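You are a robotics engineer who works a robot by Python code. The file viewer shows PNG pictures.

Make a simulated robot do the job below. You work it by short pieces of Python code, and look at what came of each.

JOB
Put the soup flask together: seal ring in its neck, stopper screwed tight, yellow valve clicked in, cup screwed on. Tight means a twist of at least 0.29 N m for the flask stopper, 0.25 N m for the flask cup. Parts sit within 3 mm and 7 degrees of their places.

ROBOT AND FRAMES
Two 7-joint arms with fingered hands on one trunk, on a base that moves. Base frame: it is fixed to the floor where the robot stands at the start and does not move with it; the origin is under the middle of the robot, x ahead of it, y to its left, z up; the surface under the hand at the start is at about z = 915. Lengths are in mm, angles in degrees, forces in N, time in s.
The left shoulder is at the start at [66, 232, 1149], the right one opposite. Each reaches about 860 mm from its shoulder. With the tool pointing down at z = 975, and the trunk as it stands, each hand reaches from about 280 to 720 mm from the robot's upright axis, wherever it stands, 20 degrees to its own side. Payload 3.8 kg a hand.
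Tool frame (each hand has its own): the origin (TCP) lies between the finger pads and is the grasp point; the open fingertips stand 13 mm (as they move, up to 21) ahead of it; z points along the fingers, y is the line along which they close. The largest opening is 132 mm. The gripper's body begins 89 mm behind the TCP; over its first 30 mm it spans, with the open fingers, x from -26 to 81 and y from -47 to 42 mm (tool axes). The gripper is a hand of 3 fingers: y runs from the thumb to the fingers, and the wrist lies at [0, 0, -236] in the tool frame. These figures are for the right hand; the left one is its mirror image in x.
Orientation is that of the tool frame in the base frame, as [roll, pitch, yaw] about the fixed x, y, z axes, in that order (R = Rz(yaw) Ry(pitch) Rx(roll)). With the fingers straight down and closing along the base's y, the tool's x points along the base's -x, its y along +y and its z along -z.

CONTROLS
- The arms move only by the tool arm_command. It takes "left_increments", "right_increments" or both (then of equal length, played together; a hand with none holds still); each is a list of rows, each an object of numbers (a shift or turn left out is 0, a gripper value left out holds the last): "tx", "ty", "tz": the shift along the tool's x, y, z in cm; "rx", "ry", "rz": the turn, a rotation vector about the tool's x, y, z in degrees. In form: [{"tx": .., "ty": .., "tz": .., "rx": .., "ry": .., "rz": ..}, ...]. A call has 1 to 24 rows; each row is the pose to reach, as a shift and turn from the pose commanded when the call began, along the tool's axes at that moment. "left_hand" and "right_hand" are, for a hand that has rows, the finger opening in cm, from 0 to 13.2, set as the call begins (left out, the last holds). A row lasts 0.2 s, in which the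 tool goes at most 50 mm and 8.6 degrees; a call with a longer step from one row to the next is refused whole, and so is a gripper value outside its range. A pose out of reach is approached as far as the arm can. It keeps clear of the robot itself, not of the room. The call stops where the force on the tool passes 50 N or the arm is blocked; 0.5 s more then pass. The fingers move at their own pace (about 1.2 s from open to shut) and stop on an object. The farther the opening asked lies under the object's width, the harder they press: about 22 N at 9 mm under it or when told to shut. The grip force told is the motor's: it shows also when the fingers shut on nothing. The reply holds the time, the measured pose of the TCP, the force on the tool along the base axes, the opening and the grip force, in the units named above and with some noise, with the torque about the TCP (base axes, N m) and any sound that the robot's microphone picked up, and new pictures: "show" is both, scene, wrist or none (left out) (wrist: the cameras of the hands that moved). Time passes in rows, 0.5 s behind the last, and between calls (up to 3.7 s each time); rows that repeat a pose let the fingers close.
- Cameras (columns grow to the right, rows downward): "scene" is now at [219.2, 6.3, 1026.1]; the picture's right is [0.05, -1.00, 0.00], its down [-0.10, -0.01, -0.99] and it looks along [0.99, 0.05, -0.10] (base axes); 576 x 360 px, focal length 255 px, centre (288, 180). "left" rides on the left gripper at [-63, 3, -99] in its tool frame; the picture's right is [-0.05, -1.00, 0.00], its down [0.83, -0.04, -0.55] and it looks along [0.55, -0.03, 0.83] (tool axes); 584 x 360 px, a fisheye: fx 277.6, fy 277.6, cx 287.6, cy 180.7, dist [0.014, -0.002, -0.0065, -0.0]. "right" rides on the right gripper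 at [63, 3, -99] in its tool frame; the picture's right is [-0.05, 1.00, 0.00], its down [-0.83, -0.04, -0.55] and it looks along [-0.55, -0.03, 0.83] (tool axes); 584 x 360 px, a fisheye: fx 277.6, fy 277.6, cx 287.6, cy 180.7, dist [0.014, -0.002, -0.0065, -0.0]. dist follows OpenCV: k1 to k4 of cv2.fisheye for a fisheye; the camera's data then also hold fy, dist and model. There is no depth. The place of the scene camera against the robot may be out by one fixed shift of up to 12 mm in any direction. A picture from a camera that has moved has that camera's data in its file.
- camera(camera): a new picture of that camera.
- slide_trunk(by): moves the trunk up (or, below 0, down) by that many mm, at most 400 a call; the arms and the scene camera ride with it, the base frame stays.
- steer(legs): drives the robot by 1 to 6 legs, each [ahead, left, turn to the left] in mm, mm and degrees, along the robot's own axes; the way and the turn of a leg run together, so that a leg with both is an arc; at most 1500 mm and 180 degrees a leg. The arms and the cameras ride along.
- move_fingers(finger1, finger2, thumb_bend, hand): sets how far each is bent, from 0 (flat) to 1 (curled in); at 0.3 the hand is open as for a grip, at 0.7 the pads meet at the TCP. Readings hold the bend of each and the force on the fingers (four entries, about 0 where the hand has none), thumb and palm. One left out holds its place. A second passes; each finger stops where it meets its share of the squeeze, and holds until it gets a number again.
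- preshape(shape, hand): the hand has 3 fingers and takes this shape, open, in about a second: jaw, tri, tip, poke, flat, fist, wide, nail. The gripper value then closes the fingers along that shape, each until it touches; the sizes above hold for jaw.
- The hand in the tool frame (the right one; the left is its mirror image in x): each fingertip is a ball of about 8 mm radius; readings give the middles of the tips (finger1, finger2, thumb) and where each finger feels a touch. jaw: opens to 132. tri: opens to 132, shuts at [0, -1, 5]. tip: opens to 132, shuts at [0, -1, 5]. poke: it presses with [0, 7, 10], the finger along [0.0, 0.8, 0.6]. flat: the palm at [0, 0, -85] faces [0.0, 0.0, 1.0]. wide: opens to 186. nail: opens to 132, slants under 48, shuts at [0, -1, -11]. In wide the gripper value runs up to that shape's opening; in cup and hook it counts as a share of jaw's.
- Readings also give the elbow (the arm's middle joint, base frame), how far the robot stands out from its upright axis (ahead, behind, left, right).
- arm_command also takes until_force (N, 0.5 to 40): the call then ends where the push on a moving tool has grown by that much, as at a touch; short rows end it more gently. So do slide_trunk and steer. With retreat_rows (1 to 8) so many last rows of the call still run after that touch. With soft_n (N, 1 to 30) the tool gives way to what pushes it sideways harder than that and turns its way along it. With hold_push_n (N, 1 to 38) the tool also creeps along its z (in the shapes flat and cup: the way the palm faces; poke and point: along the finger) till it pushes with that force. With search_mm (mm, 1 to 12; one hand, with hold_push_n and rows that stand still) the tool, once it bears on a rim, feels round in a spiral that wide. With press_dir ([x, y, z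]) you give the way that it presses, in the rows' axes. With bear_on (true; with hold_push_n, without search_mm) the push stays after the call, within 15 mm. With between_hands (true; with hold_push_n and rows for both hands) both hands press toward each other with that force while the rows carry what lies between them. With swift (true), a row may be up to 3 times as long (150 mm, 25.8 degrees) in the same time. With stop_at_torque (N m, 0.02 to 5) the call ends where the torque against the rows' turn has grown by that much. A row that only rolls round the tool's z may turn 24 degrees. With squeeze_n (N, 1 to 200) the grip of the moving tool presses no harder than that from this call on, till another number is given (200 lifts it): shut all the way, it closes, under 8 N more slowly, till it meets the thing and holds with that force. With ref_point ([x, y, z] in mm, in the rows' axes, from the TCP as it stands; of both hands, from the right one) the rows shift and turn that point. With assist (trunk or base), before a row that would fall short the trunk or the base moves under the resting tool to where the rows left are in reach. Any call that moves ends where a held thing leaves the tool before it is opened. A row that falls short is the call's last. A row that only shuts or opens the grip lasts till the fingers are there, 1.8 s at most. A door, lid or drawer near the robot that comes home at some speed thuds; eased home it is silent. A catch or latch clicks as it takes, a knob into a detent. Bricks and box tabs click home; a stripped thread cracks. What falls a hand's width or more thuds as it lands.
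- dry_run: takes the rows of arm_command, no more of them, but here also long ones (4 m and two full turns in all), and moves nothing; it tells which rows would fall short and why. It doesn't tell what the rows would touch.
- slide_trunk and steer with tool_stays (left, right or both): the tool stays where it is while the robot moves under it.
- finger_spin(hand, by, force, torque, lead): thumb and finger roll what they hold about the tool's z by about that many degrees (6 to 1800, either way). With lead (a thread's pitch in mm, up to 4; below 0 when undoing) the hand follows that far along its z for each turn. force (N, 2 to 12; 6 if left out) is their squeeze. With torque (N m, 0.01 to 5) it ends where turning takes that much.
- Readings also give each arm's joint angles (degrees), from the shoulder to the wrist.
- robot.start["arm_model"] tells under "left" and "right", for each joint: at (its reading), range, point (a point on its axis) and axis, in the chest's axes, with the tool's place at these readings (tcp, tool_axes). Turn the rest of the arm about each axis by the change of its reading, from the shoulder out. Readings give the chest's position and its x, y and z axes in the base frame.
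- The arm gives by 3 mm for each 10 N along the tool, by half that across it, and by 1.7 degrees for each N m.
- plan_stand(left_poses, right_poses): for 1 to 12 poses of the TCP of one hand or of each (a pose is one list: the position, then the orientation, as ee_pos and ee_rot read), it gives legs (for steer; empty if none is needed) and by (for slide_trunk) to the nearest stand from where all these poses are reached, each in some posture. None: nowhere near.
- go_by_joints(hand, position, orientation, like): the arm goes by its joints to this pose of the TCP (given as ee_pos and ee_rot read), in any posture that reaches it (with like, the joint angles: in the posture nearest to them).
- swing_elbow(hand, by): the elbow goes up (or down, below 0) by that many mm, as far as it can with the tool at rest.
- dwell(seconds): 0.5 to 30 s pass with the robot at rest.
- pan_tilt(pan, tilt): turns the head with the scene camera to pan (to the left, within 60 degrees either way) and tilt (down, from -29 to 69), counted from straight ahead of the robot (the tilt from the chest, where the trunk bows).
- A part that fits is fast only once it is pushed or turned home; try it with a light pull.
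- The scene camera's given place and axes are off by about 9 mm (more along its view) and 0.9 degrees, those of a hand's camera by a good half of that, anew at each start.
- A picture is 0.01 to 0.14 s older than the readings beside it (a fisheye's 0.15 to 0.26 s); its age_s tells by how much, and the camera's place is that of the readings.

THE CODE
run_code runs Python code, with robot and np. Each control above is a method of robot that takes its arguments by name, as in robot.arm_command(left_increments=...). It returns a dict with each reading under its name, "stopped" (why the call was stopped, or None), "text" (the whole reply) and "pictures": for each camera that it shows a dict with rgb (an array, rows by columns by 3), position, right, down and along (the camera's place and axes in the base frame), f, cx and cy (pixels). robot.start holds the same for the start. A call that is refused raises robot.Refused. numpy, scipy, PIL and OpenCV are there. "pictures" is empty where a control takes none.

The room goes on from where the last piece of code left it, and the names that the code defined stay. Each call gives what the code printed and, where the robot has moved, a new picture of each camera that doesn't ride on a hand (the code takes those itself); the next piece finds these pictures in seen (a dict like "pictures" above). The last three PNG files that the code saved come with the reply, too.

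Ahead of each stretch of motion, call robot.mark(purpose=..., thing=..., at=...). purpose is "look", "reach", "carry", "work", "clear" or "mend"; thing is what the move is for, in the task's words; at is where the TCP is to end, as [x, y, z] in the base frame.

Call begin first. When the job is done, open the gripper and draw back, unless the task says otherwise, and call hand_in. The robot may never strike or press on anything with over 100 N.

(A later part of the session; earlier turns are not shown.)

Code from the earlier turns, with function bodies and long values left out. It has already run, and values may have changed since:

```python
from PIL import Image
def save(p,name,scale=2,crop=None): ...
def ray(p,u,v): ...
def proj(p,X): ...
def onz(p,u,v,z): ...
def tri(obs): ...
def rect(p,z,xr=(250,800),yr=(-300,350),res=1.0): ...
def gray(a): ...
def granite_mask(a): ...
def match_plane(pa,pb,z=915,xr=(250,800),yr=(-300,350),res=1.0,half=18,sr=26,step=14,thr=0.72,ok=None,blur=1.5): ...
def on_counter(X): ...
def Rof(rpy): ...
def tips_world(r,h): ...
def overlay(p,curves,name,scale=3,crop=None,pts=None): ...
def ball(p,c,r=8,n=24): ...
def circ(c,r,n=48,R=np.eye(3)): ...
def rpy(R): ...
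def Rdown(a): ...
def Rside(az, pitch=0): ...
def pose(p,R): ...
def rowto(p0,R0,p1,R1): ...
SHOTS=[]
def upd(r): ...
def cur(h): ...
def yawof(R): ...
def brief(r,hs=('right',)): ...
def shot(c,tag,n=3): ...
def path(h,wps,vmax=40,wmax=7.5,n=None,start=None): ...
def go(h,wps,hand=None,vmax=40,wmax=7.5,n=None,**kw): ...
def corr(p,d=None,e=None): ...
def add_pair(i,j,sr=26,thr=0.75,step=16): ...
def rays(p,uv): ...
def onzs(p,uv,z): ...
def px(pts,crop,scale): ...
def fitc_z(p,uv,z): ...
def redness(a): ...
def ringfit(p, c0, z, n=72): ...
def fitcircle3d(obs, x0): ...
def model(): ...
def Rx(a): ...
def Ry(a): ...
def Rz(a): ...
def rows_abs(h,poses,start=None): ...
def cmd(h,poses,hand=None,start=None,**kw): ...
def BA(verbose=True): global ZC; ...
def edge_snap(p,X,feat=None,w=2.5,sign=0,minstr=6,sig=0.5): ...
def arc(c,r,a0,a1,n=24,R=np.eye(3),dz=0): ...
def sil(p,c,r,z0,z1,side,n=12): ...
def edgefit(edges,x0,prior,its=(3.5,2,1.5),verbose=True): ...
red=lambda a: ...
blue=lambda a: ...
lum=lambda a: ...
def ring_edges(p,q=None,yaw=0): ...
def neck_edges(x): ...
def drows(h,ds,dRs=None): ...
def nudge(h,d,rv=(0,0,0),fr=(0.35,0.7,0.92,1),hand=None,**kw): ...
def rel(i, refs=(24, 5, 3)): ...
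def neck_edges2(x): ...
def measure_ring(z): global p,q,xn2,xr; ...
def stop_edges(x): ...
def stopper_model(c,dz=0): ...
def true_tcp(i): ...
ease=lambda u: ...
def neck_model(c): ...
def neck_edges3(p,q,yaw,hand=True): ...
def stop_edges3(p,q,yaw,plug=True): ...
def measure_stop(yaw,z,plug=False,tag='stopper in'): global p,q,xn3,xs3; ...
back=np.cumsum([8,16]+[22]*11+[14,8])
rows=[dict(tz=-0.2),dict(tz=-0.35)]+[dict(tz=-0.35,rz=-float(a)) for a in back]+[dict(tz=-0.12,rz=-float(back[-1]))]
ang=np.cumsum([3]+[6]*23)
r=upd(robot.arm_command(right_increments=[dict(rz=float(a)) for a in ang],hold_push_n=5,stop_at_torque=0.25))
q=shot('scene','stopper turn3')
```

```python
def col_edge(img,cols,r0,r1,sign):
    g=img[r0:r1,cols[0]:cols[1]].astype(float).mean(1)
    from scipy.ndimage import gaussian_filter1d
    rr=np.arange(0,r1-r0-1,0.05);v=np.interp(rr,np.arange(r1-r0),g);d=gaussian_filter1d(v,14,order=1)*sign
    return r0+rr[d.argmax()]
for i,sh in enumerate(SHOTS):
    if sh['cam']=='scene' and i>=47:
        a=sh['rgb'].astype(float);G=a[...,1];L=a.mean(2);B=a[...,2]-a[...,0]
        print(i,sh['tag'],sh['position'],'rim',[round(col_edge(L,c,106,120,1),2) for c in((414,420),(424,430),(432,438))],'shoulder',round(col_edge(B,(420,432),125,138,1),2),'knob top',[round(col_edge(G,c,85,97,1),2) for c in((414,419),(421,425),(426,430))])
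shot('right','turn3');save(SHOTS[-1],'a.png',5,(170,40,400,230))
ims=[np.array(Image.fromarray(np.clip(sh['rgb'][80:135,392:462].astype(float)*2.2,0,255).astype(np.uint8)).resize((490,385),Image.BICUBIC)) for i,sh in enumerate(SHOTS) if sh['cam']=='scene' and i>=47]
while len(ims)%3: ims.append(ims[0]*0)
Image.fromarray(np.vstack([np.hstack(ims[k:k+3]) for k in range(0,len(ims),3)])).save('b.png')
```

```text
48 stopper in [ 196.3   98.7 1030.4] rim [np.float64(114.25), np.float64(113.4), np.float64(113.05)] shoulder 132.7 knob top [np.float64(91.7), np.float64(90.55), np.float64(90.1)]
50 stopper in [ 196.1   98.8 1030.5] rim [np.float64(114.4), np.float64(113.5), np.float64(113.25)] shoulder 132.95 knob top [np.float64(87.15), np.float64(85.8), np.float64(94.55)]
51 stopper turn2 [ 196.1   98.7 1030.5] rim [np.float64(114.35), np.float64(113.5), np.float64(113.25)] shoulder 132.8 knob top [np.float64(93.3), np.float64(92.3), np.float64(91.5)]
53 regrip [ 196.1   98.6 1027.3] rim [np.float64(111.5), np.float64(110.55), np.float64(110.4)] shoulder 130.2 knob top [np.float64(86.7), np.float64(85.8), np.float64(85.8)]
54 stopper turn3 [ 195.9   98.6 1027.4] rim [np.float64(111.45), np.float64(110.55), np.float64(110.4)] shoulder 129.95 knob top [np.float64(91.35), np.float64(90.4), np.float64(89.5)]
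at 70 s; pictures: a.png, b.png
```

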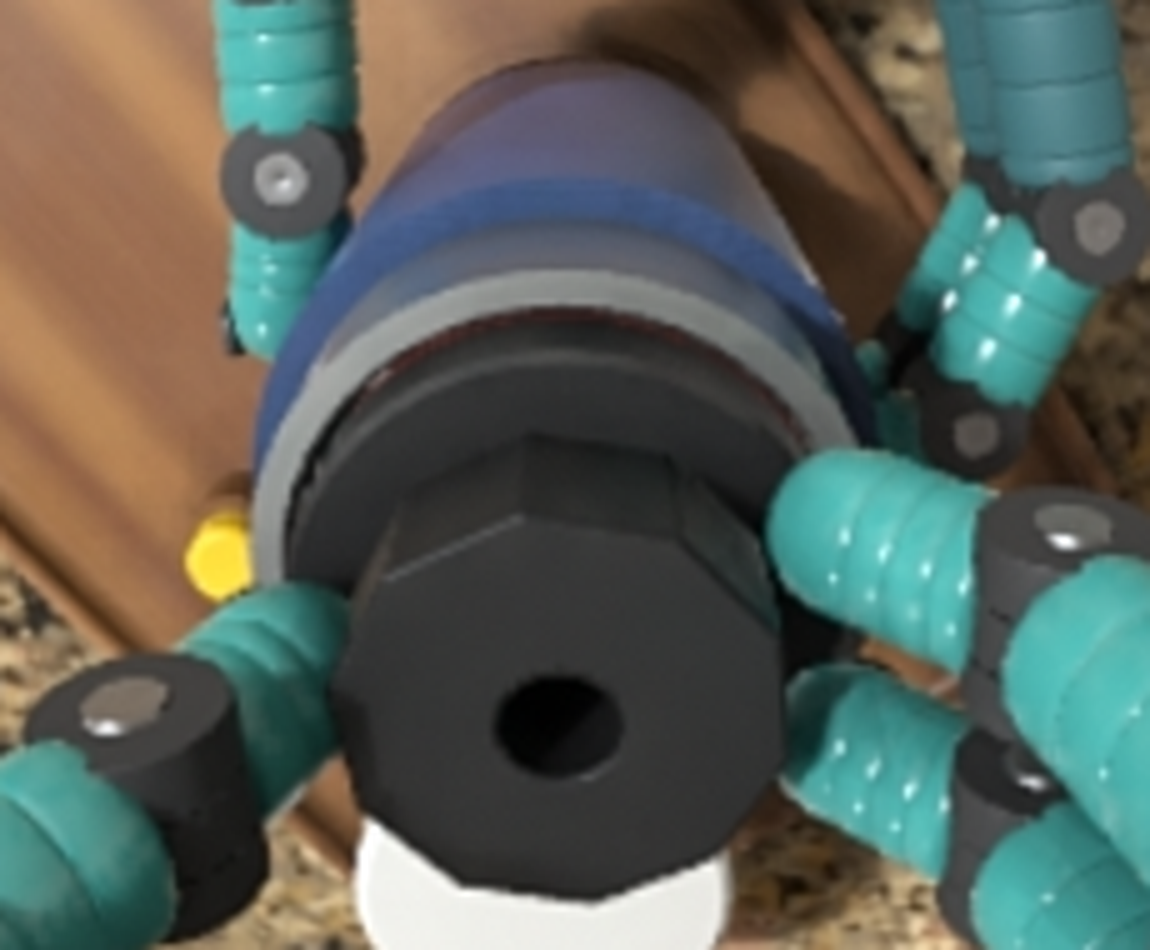

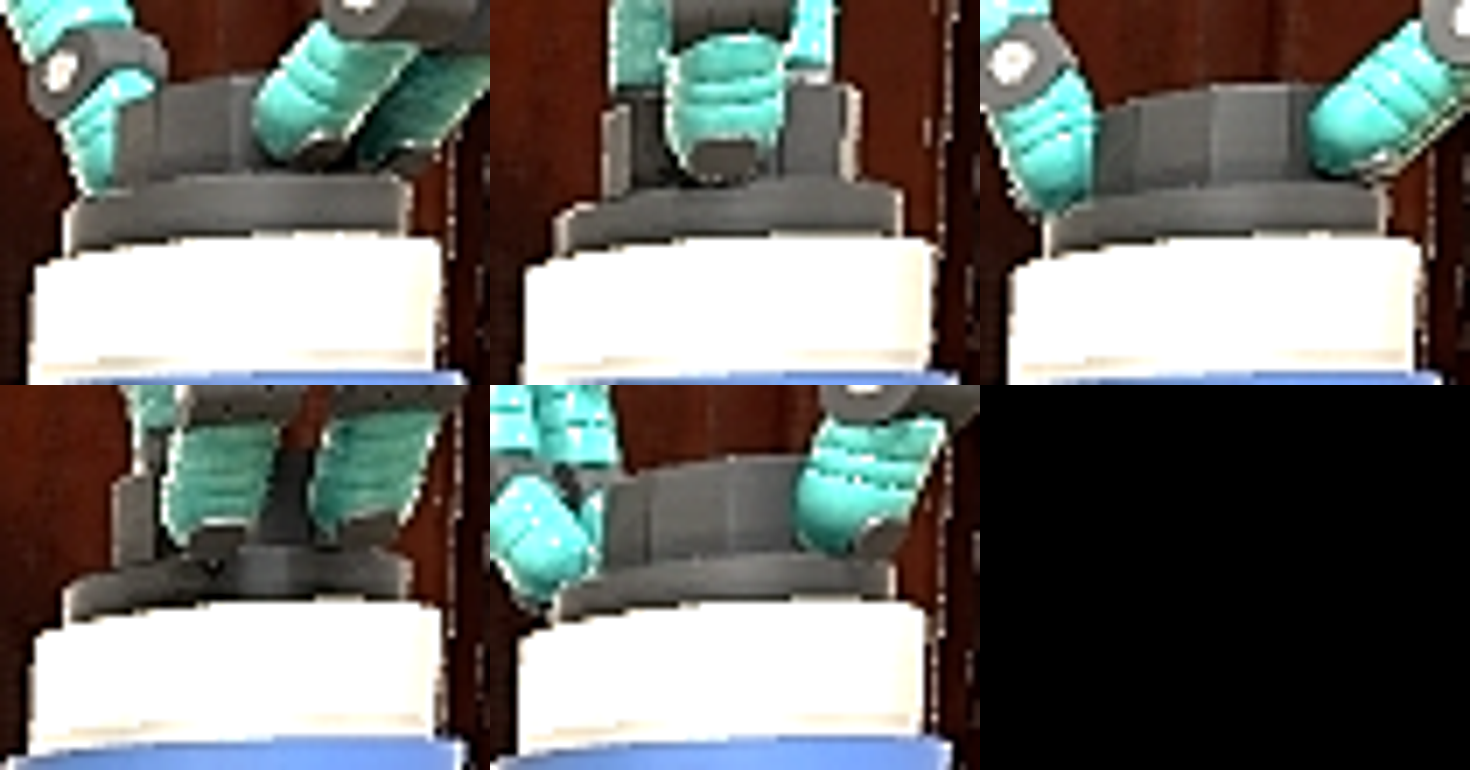

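```python
robot.mark(purpose='mend',thing='grip on the flask stopper',at=[583,99.5,1093])
r=upd(robot.arm_command(right_increments=drows('right',[(-0.3,-0.1,1.5),(-0.5,-0.2,3.5),(-0.5,-0.2,4.0)]),right_hand=4.6));brief(r)
r=upd(robot.arm_command(right_increments=[{}]*4,right_hand=0));brief(r,('left','right'))
```

```text
t 70.4 stopped: None
  right pos [582.7, 97.3, 1091.6] rot [179.8, -0.2, 143.0] yaw -37.0 F [0.5, 0.7, 0.4] M [0.0, 0.01, 0.02] open 44.1 grip 0.0
    tips [[12.0, 32.0, 6.4], [-11.8, 31.5, 6.3], [-0.3, -28.8, 4.5]] ff [0.0, 0.1, 0.1, 0.0, 0.1, 0.0] q [120.2, 52.8, -71.0, 70.8, 103.0, -105.4, 19.1]
    left_touch : [[-12.3, 35.2, 4.9], [12.1, 35.4, 4.4], [0.6, -40.0, 3.4]]
    right joints allow a turn about the tool's z of : [150.0, -190.0]
t 72.0 stopped: None
  left pos [583.9, 102.7, 1000.1] rot [-27.8, 89.9, -82.8] yaw -55.0 F [2.0, 1.1, 0.0] M [-0.02, 0.03, 0.01] open 67.8 grip 21.8
    tips [[-11.6, 40.4, 4.1], [12.5, 40.4, 5.1], [-0.4, -46.2, 3.4]] ff [11.7, 11.3, 0.1, 0.0, 21.2, 0.0] q [73.5, 29.5, -47.1, 80.9, 129.9, -26.5, 19.1]
  right pos [582.4, 97.2, 1092.0] rot [179.8, -0.2, 143.0] yaw -37.0 F [-1.9, 0.2, 0.3] M [0.05, -0.04, -0.05] open 33.2 grip 22.0
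    tips [[11.9, 23.8, 5.0], [-11.7, 24.9, 4.8], [0.1, -24.9, 3.3]] ff [9.6, 11.8, 0.0, 0.0, 21.2, 0.1] q [120.2, 52.9, -71.0, 70.9, 103.0, -105.3, 19.2]
    left_mean force : [0.57, 0.56, 0.0]
    left_touch : [[-12.9, 35.1, 4.2], [11.0, 35.6, 4.5], [0.0, -40.7, 3.8]]
    right_mean force : [-0.51, -0.3, 0.82]
    right_touch : [[8.8, 18.9, 4.6], [-11.5, 21.1, 6.6], [-0.3, -18.7, 4.2]]
    right joints allow a turn about the tool's z of : [150.0, -190.0]
at 72 s; pictures: scene
```

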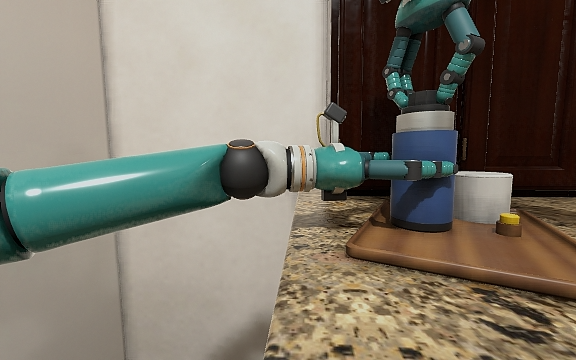

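```python
robot.mark(purpose='work',thing='flask stopper',at=[582.5,97.5,1091])
ang=np.cumsum([2]+[3.5]*23);print(ang[-1])
r=upd(robot.arm_command(right_increments=[dict(rz=float(a)) for a in ang],hold_push_n=4,stop_at_torque=0.3));brief(r,('left','right'))
shot('right','turn4');save(SHOTS[-1],'a.png',5,(170,40,400,230))
```

```text
82.5
t 77.2 stopped: None
  left pos [584.5, 100.3, 1000.8] rot [31.2, 89.9, -24.1] yaw -55.3 F [1.8, -1.3, 0.0] M [-0.02, 0.02, -0.09] open 67.8 grip 21.7
    tips [[-11.6, 40.4, 4.1], [12.5, 40.4, 5.1], [-0.4, -46.2, 3.4]] ff [11.2, 11.2, 0.0, 0.0, 21.6, 0.1] q [73.6, 29.4, -47.1, 80.7, 129.9, -26.8, 18.9]
  right pos [583.0, 99.3, 1091.2] rot [179.7, -0.1, 60.6] yaw -119.4 F [-0.8, 0.4, 3.6] M [-0.05, -0.06, 0.04] open 33.5 grip 22.2
    tips [[11.9, 23.8, 5.0], [-11.7, 24.9, 4.8], [0.1, -24.9, 3.3]] ff [10.5, 14.0, 0.0, 0.1, 21.6, 0.0] q [121.1, 53.0, -72.7, 71.2, 103.7, -104.5, 101.6]
    left_touch : [[-12.8, 34.9, 5.2], [11.4, 35.8, 5.3], [0.8, -39.9, 4.8]]
    right_touch : [[9.7, 18.7, 6.0], [-10.9, 20.7, 7.2], [-0.2, -18.8, 4.1]]
    right joints allow a turn about the tool's z of : [70.0, -270.0]
at 77 s; pictures: scene, a.png
```

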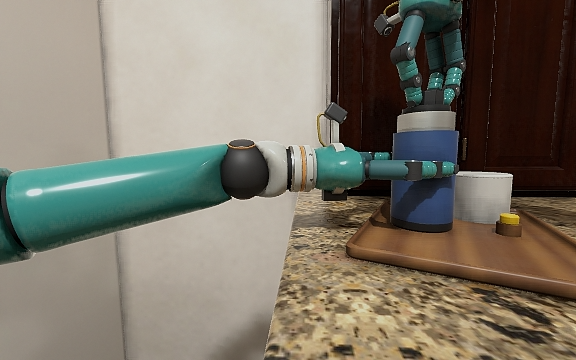

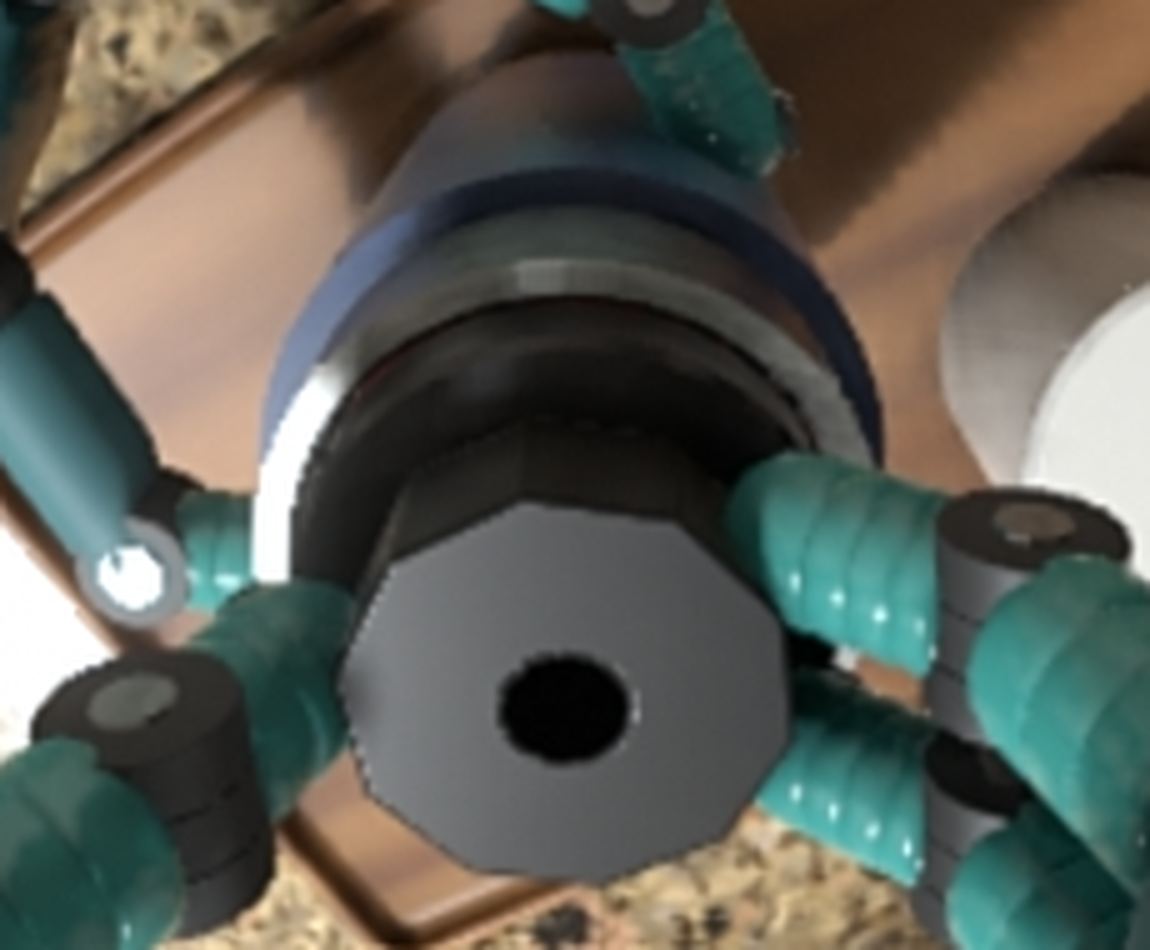

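```python
ang=np.cumsum([2]+[3.5]*17+[2]);print(ang[-1])
r=upd(robot.arm_command(right_increments=[dict(rz=float(a)) for a in ang],hold_push_n=4,stop_at_torque=0.28));brief(r,('left','right'))
shot('right','turn5');save(SHOTS[-1],'a.png',5,(170,40,400,230));q=shot('scene','turn5');save(q,'b.png',10,(370,55,490,150))
def sink(sh):
    a=sh['rgb'].astype(float);G=a[...,1];L=a.mean(2)
    rim=[col_edge(L,c,106,120,1) for c in((414,420),(424,430))];kt=[col_edge(G,c,88,97,1) for c in((414,419),(421,425))]
    print('knob top over rim px',np.array(rim)-kt)
sink(q)
```

```text
63.5
t 79.5 stopped: stopped in row 8 (right hand): the torque grew by the amount asked; the commanded pose is now the measured one
  left pos [584.5, 100.3, 1000.9] rot [38.3, 89.9, -17.7] yaw -56.0 F [0.1, 0.8, 0.1] M [0.03, -0.02, -0.16] open 67.8 grip 22.1
    tips [[-11.6, 40.4, 4.1], [12.5, 40.4, 5.1], [-0.4, -46.2, 3.4]] ff [11.1, 11.1, 0.0, 0.0, 21.7, 0.0] q [73.6, 29.1, -46.6, 80.0, 130.3, -28.1, 18.3]
  right pos [583.3, 99.6, 1091.2] rot [179.7, -0.2, 37.5] yaw -142.5 F [-0.1, -0.6, 0.1] M [-0.06, 0.01, 0.19] open 33.5 grip 22.6
    tips [[11.0, 22.3, 5.8], [-11.7, 24.9, 4.8], [0.1, -24.9, 3.3]] ff [11.4, 12.8, 0.0, 0.0, 20.8, 0.0] q [121.4, 53.0, -73.2, 71.1, 103.9, -104.3, 124.7]
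    left_touch : [[-11.7, 35.0, 4.6], [12.3, 35.6, 5.1], [-0.9, -39.2, 3.4]]
    right_touch : [[8.1, 19.0, 4.6], [-9.9, 19.8, 5.6], [-0.8, -18.3, 3.9]]
    right joints allow a turn about the tool's z of : [50.0, -290.0]
    stopped in row 8 (right hand) : the torque grew by the amount asked; the commanded pose is now the measured one
knob top over rim px [20.25 20.05]
at 80 s; pictures: scene, a.png, b.png
```

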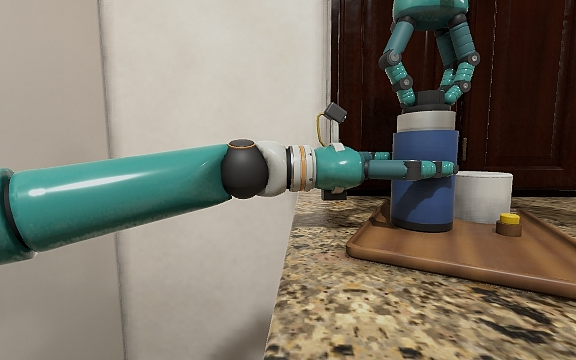

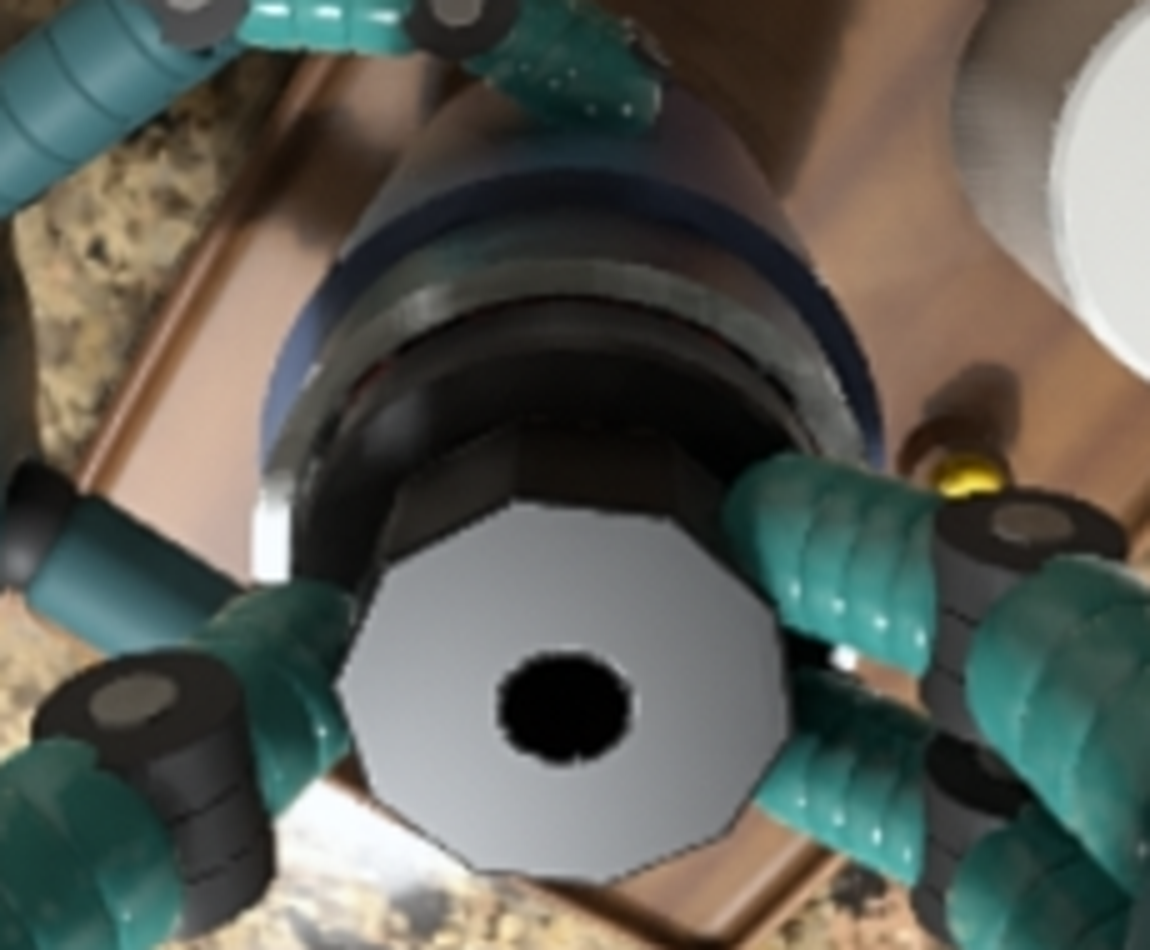

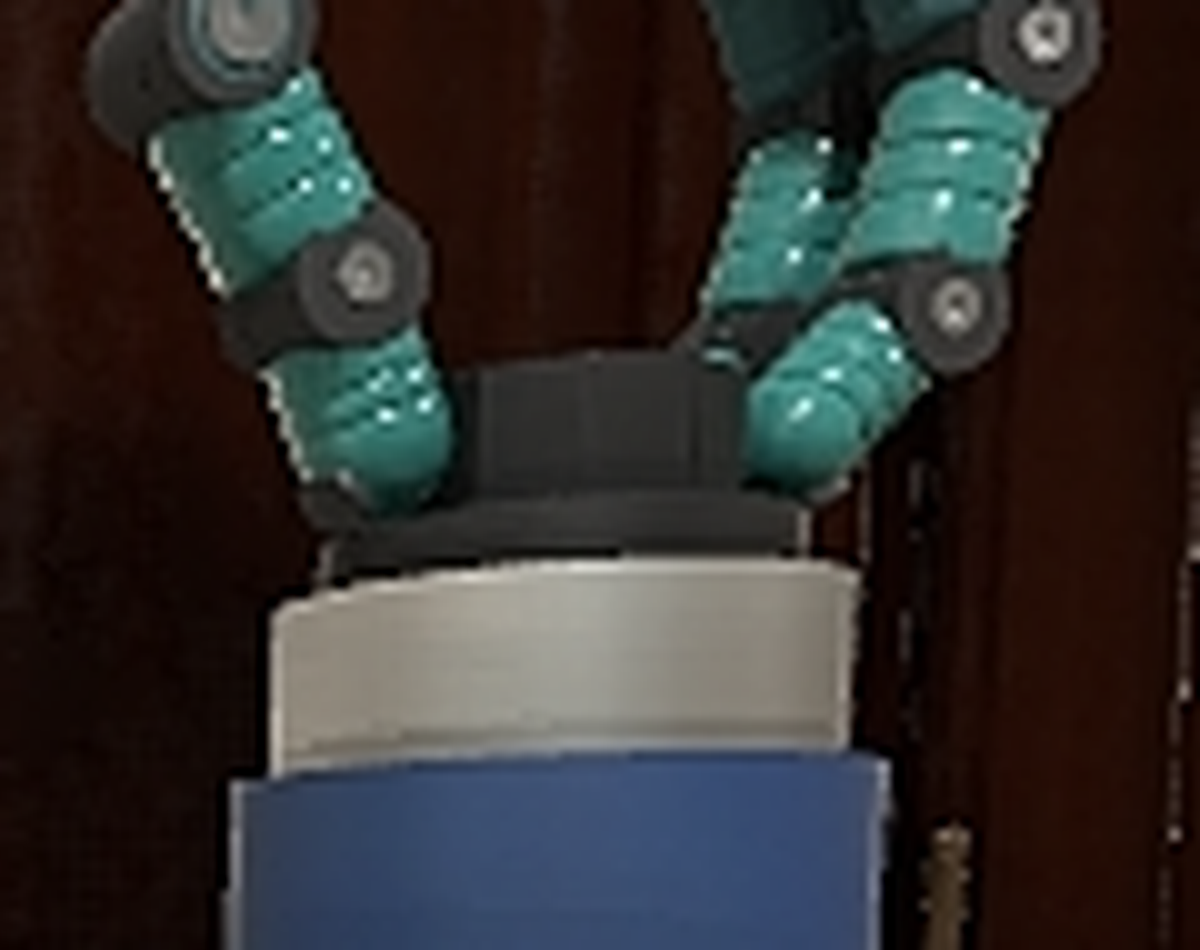

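```python
def tighten(target,step=2.5,maxn=6):
    for k in range(maxn):
        r=upd(robot.arm_command(right_increments=[dict(rz=step*0.5),dict(rz=step),dict(rz=step)]))
        print('yaw %.1f'%yawof(cur('right')[1]),'M',r['right_moment'],'F',r['right_ft_force'],'left M',r['left_moment'],'left yaw %.1f'%yawof(cur('left')[1]),r['stopped'],[(k_,v) for k_,v in r.items() if 'sound' in k_ or 'heard' in k_])
        if r['right_moment'][2]>=target or r['stopped']: break
    return r
r=tighten(0.37,3.0,4);print(r['text'])
shot('right','turn6');save(SHOTS[-1],'a.png',5,(170,40,400,230))
```

```text
yaw -145.0 M [-0.01, 0.01, 0.36] F [-2.4, 0.4, 0.4] left M [-0.03, 0.0, -0.34] left yaw -56.1 None []
yaw -148.1 M [-0.02, 0.02, 0.39] F [-0.3, 0.3, 0.0] left M [0.0, -0.01, -0.39] left yaw -56.2 None []
time: 81.1
left_ee_pos: [584.3, 100.0, 1001.0]
left_ee_rot: [45.1, 89.9, -11.1]
left_ft_force: [0.2, 0.0, 0.6]
left_moment: [0.0, -0.01, -0.39]
left_opening: 67.8
left_finger_force: 21.3
left_shape: jaw
left_bend: [0.51, 0.51, 0.48]
left_finger forces: [11.4, 11.4, 0.1, 0.0, 21.6, 0.0]
left_fingertips: [[-11.6, 40.4, 4.1], [12.5, 40.4, 5.1], [-0.4, -46.2, 3.4]]
left_touch: [[-11.7, 35.3, 5.0], [11.8, 35.0, 5.1], [0.0, -39.9, 4.0]]
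left_joint angles: [73.6, 29.0, -46.4, 79.7, 130.5, -28.6, 18.1]
left_elbow: [179.0, 418.3, 969.9]
right_ee_pos: [582.6, 98.8, 1090.9]
right_ee_rot: [179.5, 0.0, 31.9]
right_ft_force: [-0.3, 0.3, 0.0]
right_moment: [-0.02, 0.02, 0.39]
right_opening: 33.2
right_finger_force: 22.2
right_shape: jaw
right_bend: [0.61, 0.6, 0.6]
right_finger forces: [11.7, 12.1, 0.0, 0.0, 20.0, 0.0]
right_fingertips: [[11.0, 22.3, 5.8], [-11.7, 24.9, 4.8], [0.1, -24.9, 3.3]]
right_touch: [[8.5, 18.0, 5.4], [-9.0, 21.1, 5.6], [-1.1, -18.9, 4.6]]
right_joint angles: [121.5, 52.8, -73.4, 70.7, 104.0, -104.5, 130.0]
right_elbow: [465.2, -164.4, 1249.6]
right joints allow a turn about the tool's z of: [40.0, -300.0]
trunk travel left (down, up): [-426.0, 56.0]
robot x, y, heading: [3.5, -2.7, 25.4]
stands out: [658.0, 280.0, 379.0, 413.0]
chest position: [20.6, 9.3, 1129.0]
chest axes: [[0.8519, 0.3983, -0.3401], [-0.4236, 0.9059, 0.0], [0.308, 0.1441, 0.9404]]
head pan, tilt: [3.1, 5.8]
at 81 s; pictures: scene, a.png
```

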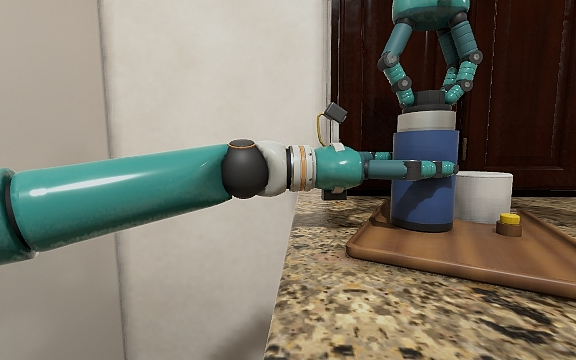

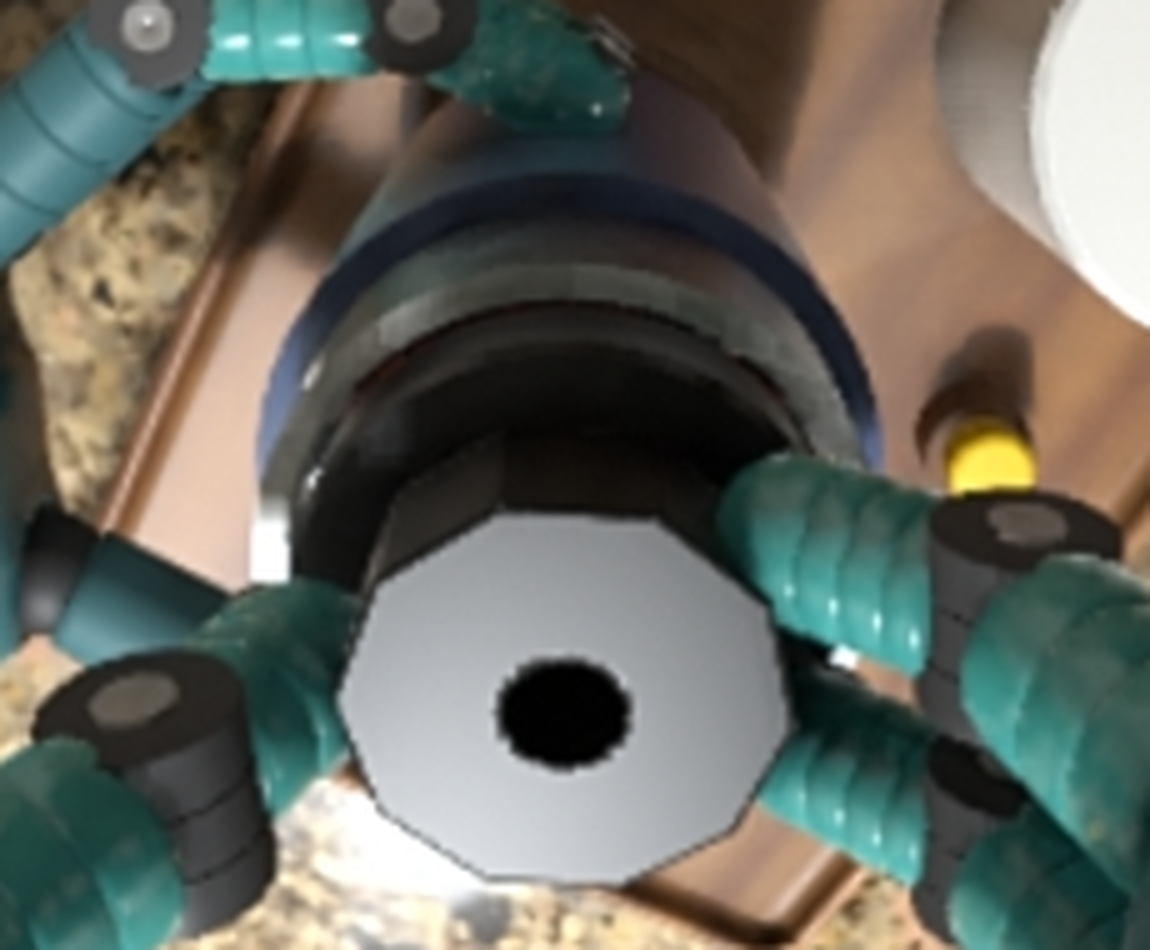

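```python
s6=corr(SHOTS[6]);s0=corr(SHOTS[0]);s25=corr(SHOTS[25]);p24=corr(SHOTS[24]);p34=corr(SHOTS[34]);p44=corr(SHOTS[44]);p32=corr(SHOTS[32])
yel=lambda a:a[...,1]-a[...,2]
def valve_edges(x):
    c=np.r_[x[:2],0];rh,zt,zb,ro=x[2:6];E=[]
    for pp in(p24,p32,p34,p44):
        d=c[:2]-pp['position'][:2];a=np.degrees(np.arctan2(d[1],d[0]))
        E+=[(pp,arc(c,rh,a-80,a+80,14,dz=zt-0.5),yel)]
    for pp in(s6,s25):
        E+=[(pp,sil(pp,c,rh,zb+2.5,zt-2,1,4),yel),(pp,sil(pp,c,rh,zb+2.5,zt-2,-1,4),yel),(pp,arc(c,rh,120,215,8,dz=zb),yel),(pp,arc(c,rh-0.5,-55,30,8,dz=zt),yel),(pp,sil(pp,c,ro,922,930,1,4),lum),(pp,sil(pp,c,ro,922,930,-1,4),lum)]
    return E
xv=edgefit(valve_edges,[588.6,3.6,8.8,942.5,932.5,11.8],np.array([2,2,1,2,2,1]),its=(2.5,1.5))
EE=valve_edges(xv)
a=overlay(s6,[X for pp,X,f in EE if pp is s6],None,16,(485,205,530,245));b=overlay(p34,[circ((*xv[:2],xv[3]),xv[2]),circ((*xv[:2],xv[4]),xv[5]),circ((*xv[:2],920.3),xv[5])],None,16,(160,205,205,245))
Image.fromarray(np.hstack([a,b])).save('a.png')
pr,Rr=cur('right');y0=yawof(Rr);N=22
k=np.arange(18)+0.5;w=np.minimum(1,np.minimum(k,18-k)/2.5);cu=np.r_[0,np.cumsum(w)/w.sum(),1,1,1]
RP=[]
for i in range(N):
    n=i+1
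    z=pr[2]+(1120-pr[2])*ease((n-0.5)/4)-(1120-985)*ease((n-12)/10)
    xy=pr[:2]+(np.array([588.0,3.5])-pr[:2])*ease((n-3.5)/11)
    RP.append((np.r_[xy,z],Rdown(y0+(62-y0)*cu[i])));print(RP[-1][0],round(y0+(62-y0)*cu[i]))
rr=rows_abs('right',RP)
print(robot.dry_run(right_increments=rr)['text'])
```

```text
x [587.44   4.19   8.54 943.51 934.11  11.83] +- [0.09 0.07 0.07 0.11 0.12 0.09]
[(14, -0.08), (14, -0.01), (14, -0.16), (14, 0.15), (4, 0.93), (4, 0.31), (8, -0.12), (8, 0.09), (4, -0.21), (4, -0.2), (4, 0.43), (4, 0.06), (8, 0.03), (8, -0.01), (4, -0.16), (4, -0.05)]
[ 582.6    98.8  1092.15] -148
[ 582.6    98.8  1100.11] -145
[ 582.6    98.8  1110.79] -137
[ 582.63   98.23 1118.75] -124
[ 582.87   93.97 1120.  ] -110
[ 583.31   86.27 1120.  ] -97
[ 583.89   76.   1120.  ] -83
[ 584.57   64.   1120.  ] -70
[ 585.3    51.15 1120.  ] -57
[ 586.03   38.3  1120.  ] -43
[ 586.71   26.3  1120.  ] -30
[ 587.29   16.03 1120.  ] -16
[ 587.73    8.33 1116.22] -3
[ 587.97    4.07 1105.96] 11
[ 588.      3.5  1090.84] 24
[ 588.      3.5  1072.48] 38
[ 588.     3.5 1052.5] 51
[ 588.      3.5  1032.52] 59
[ 588.      3.5  1014.16] 62
[588.     3.5  999.04] 62
[588.     3.5  988.78] 62
[588.    3.5 985. ] 62
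right hand would fall short: row 16, 17, 18, 19, 20, 21, 22 (row 16: joint 3, 7 at its end (1 is at the shoulder); short by 6.0 mm and 108.0 degrees; another posture of the arm reaches the last pose; with assist the robot looks for a place from which the rows are in reach)
right fingertips at the last pose, as now bent (base frame): [[561.0, 5.0, 980.0], [571.0, 27.0, 980.0], [609.0, -8.0, 981.0]]
at 81 s; pictures: scene, a.png
```

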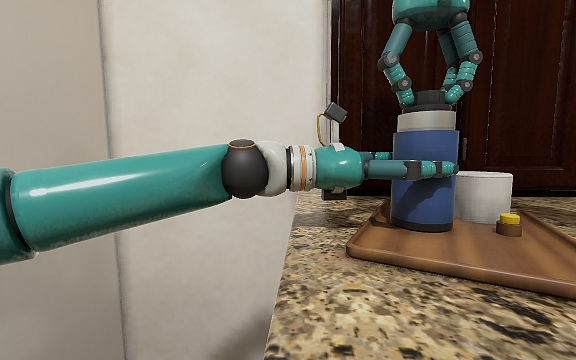

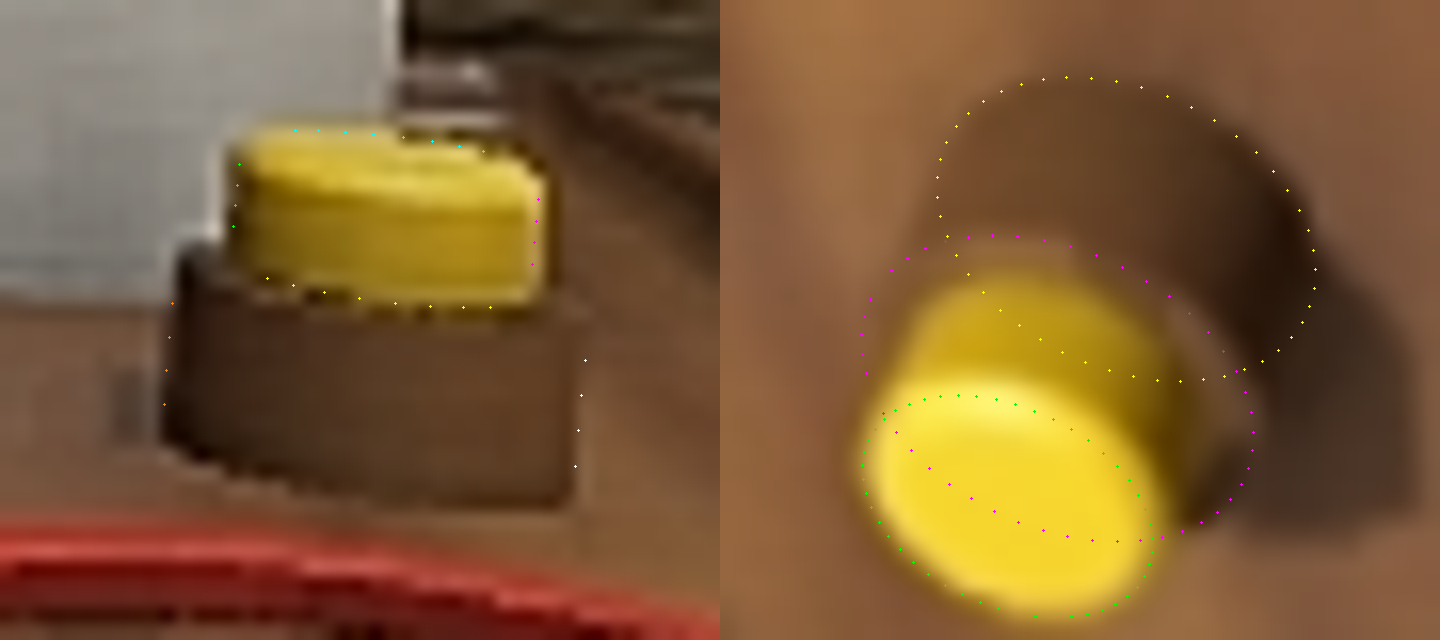

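```python
def unwrap(rows):
    prev=np.zeros(3)
    for r_ in rows:
        v=np.array([r_['rx'],r_['ry'],r_['rz']]);a=np.linalg.norm(v)
        if a>1e-6:
            v=min([v,v*(a-360)/a,v*(a+360)/a],key=lambda u:np.linalg.norm(u-prev))
        r_['rx'],r_['ry'],r_['rz']=map(float,v);prev=v
    return rows
rr=unwrap(rows_abs('right',RP));print([(round(r_['rx'],1),round(r_['ry'],1),round(r_['rz'])) for r_ in rr])
d=robot.dry_run(right_increments=rr)['text'];print(d)
if d.startswith('every row'):
    robot.mark(purpose='reach',thing='yellow valve',at=[587.6,4,948])
    r=upd(robot.arm_command(right_increments=rr,right_hand=4.4,swift=True));brief(r,('left','right'))
    shot('right','valve pre');shot('scene','valve pre')
    p=rel(len(SHOTS)-2,(5,24,8,34));q=rel(len(SHOTS)-1,(45,25,5));print(true_tcp(len(SHOTS)-2)[0])
    vm=[circ((587.6,4.1,943.3),8.9),circ((587.6,4.1,933.8),11.8)]
    overlay(p,vm,'a.png',2.4);overlay(q,vm,'b.png',6,(400,100,576,260))
```

```text
[(0.5, 0.0, 0), (0.5, 0.0, -3), (0.5, 0.0, -11), (0.5, 0.1, -24), (0.5, 0.2, -38), (0.5, 0.2, -51), (0.4, 0.3, -65), (0.4, 0.3, -78), (0.4, 0.4, -92), (0.4, 0.5, -105), (0.3, 0.5, -119), (0.3, 0.6, -132), (0.2, 0.6, -145), (0.1, 0.7, -159), (0.1, 0.8, -172), (-0.0, 0.8, -186), (-0.1, 0.9, -199), (-0.2, 0.9, -207), (-0.2, 0.9, -210), (-0.2, 0.9, -210), (-0.2, 0.9, -210), (-0.2, 0.9, -210)]
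every row is in reach
right fingertips at the last pose, as now bent (base frame): [[561.0, 5.0, 980.0], [571.0, 27.0, 980.0], [609.0, -8.0, 981.0]]
t 86.0 stopped: None
  left pos [584.4, 100.4, 1000.8] rot [-141.7, 90.0, 162.9] yaw -55.4 F [0.4, 1.0, 0.2] M [-0.02, -0.01, -0.02] open 67.8 grip 22.1
    tips [[-11.6, 40.4, 4.1], [12.5, 40.4, 5.1], [-0.4, -46.2, 3.4]] ff [11.0, 11.0, 0.0, 0.0, 21.9, 0.1] q [73.5, 29.2, -46.8, 80.3, 130.1, -27.5, 18.5]
  right pos [586.8, 5.4, 984.5] rot [179.8, 0.4, -118.6] yaw 61.4 F [0.3, 0.6, 0.0] M [0.05, 0.01, -0.02] open 43.7 grip 0.1
    tips [[12.6, 29.7, 5.4], [-12.2, 29.9, 4.7], [-0.3, -31.0, 3.6]] ff [0.0, 0.1, 0.1, 0.0, 0.1, 0.1] q [104.5, 69.2, -70.0, 92.1, 99.3, -94.4, -79.2]
    left_touch : [[-11.9, 35.5, 5.0], [12.2, 35.0, 4.8], [0.1, -40.0, 4.3]]
    right joints allow a turn about the tool's z of : [250.0, -90.0]
right n 198 e [ 0.33 -1.26  0.57 -0.09 -0.   -0.1 ]
scene n 286 e [-0.05 -0.14 -0.35  0.02 -0.02  0.04]
[587.22   3.93 984.99]
at 86 s; pictures: scene, a.png, b.png
```

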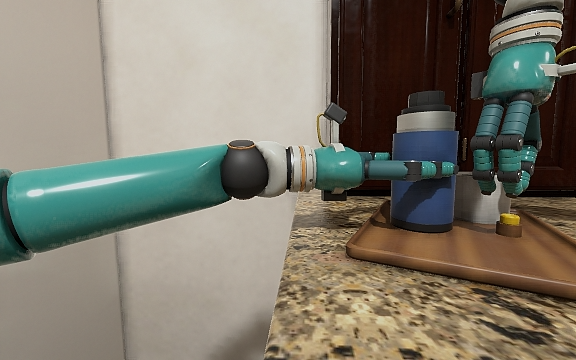

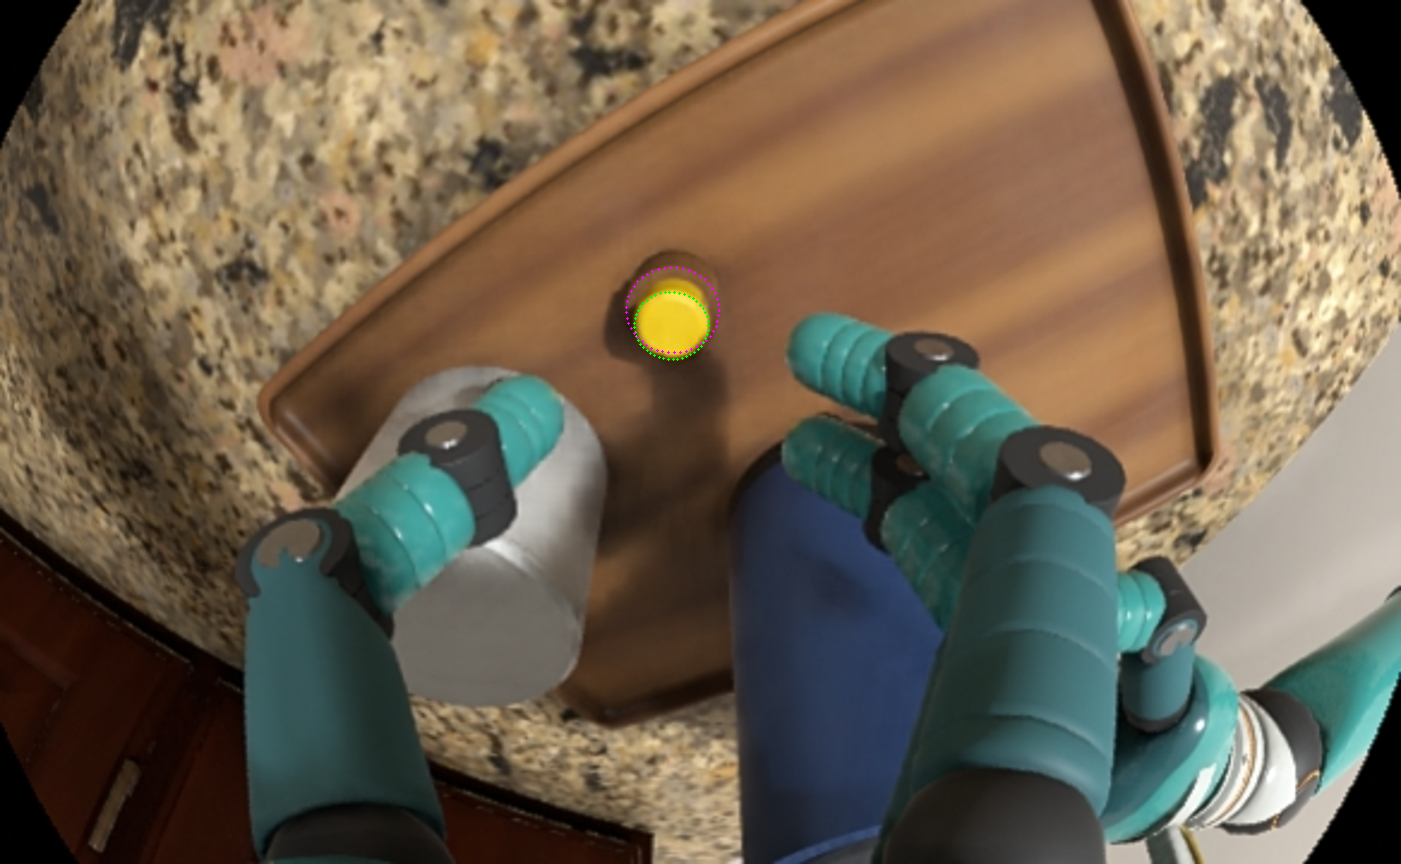

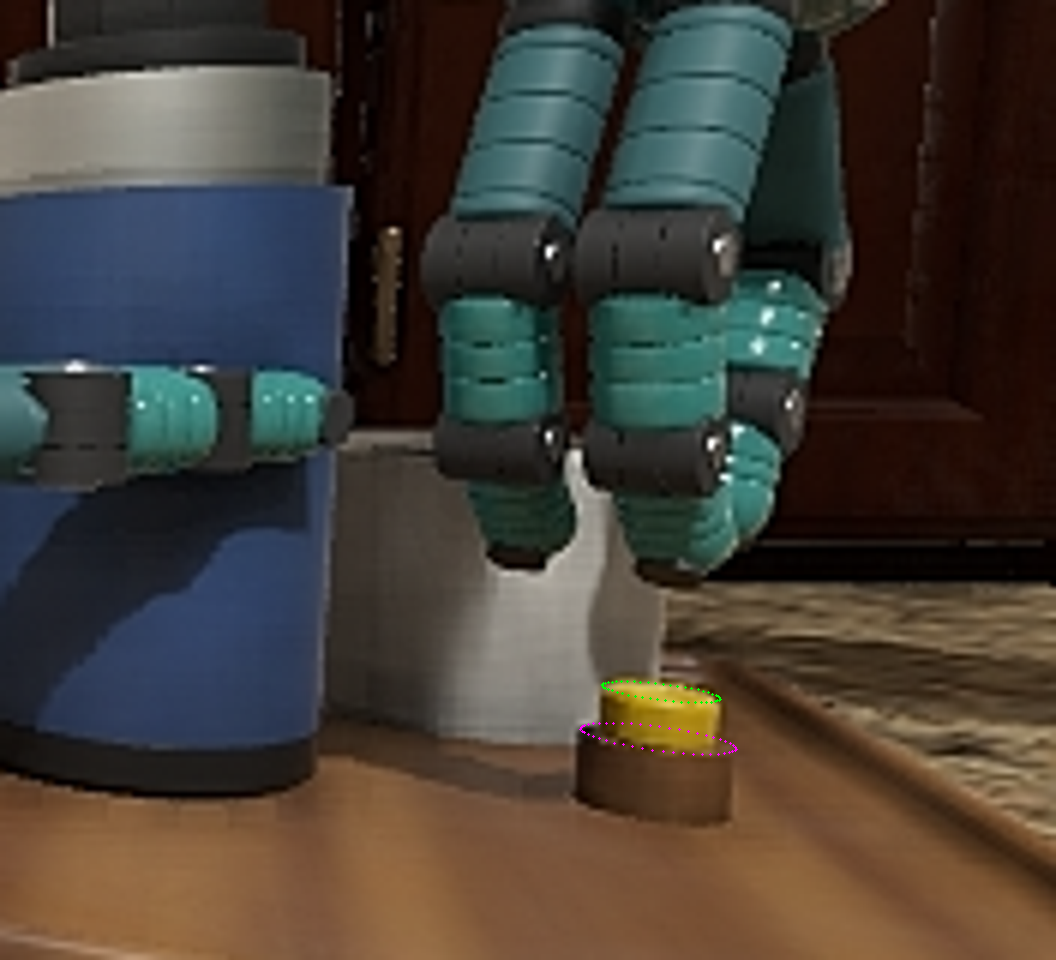

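```python
t,R=true_tcp(len(SHOTS)-2);d=np.array([589.0,1.9,948.0])-t;print(d)
nudge('right',d,fr=(0.1,0.3,0.55,0.78,0.93,1),hand=2.5,until_force=5)
shot('right','valve down');shot('scene','valve down')
p=rel(len(SHOTS)-2,(5,24,8,34));q=rel(len(SHOTS)-1,(45,25,5));t,R=true_tcp(len(SHOTS)-2);print(t, 'valve in tool',R.T@(np.array([587.6,4.1,943.3])-t))
overlay(p,vm,'a.png',6,(190,110,380,230));overlay(q,vm,'b.png',14,(470,180,560,245));
```

```text
[  1.78  -2.03 -36.99]
t 88.1 stopped: None
  right pos [589.2, 2.0, 947.8] rot [179.8, 0.4, -118.6] yaw 61.4 F [0.0, -0.3, -0.8] M [0.03, 0.01, 0.01] open 26.4 grip 0.1
    tips [[11.5, 19.4, 5.0], [-11.9, 21.4, 5.2], [-0.4, -21.3, 3.4]] ff [0.1, 0.2, 0.0, 0.0, 0.0, 0.1] q [102.5, 69.8, -72.9, 93.7, 97.9, -89.8, -79.2]
    left_touch : [[-11.9, 34.7, 5.3], [12.2, 34.1, 5.2], [0.7, -39.8, 3.9]]
    right joints allow a turn about the tool's z of : [250.0, -90.0]
right n 163 e [ 1.04 -0.95  0.53 -0.01  0.02 -0.19]
scene n 274 e [-0.57  0.04  0.06  0.01  0.01 -0.  ]
[590.38   0.91 948.3 ] valve in tool [-1.42  3.95  5.03]
at 88 s; pictures: scene, a.png, b.png
```

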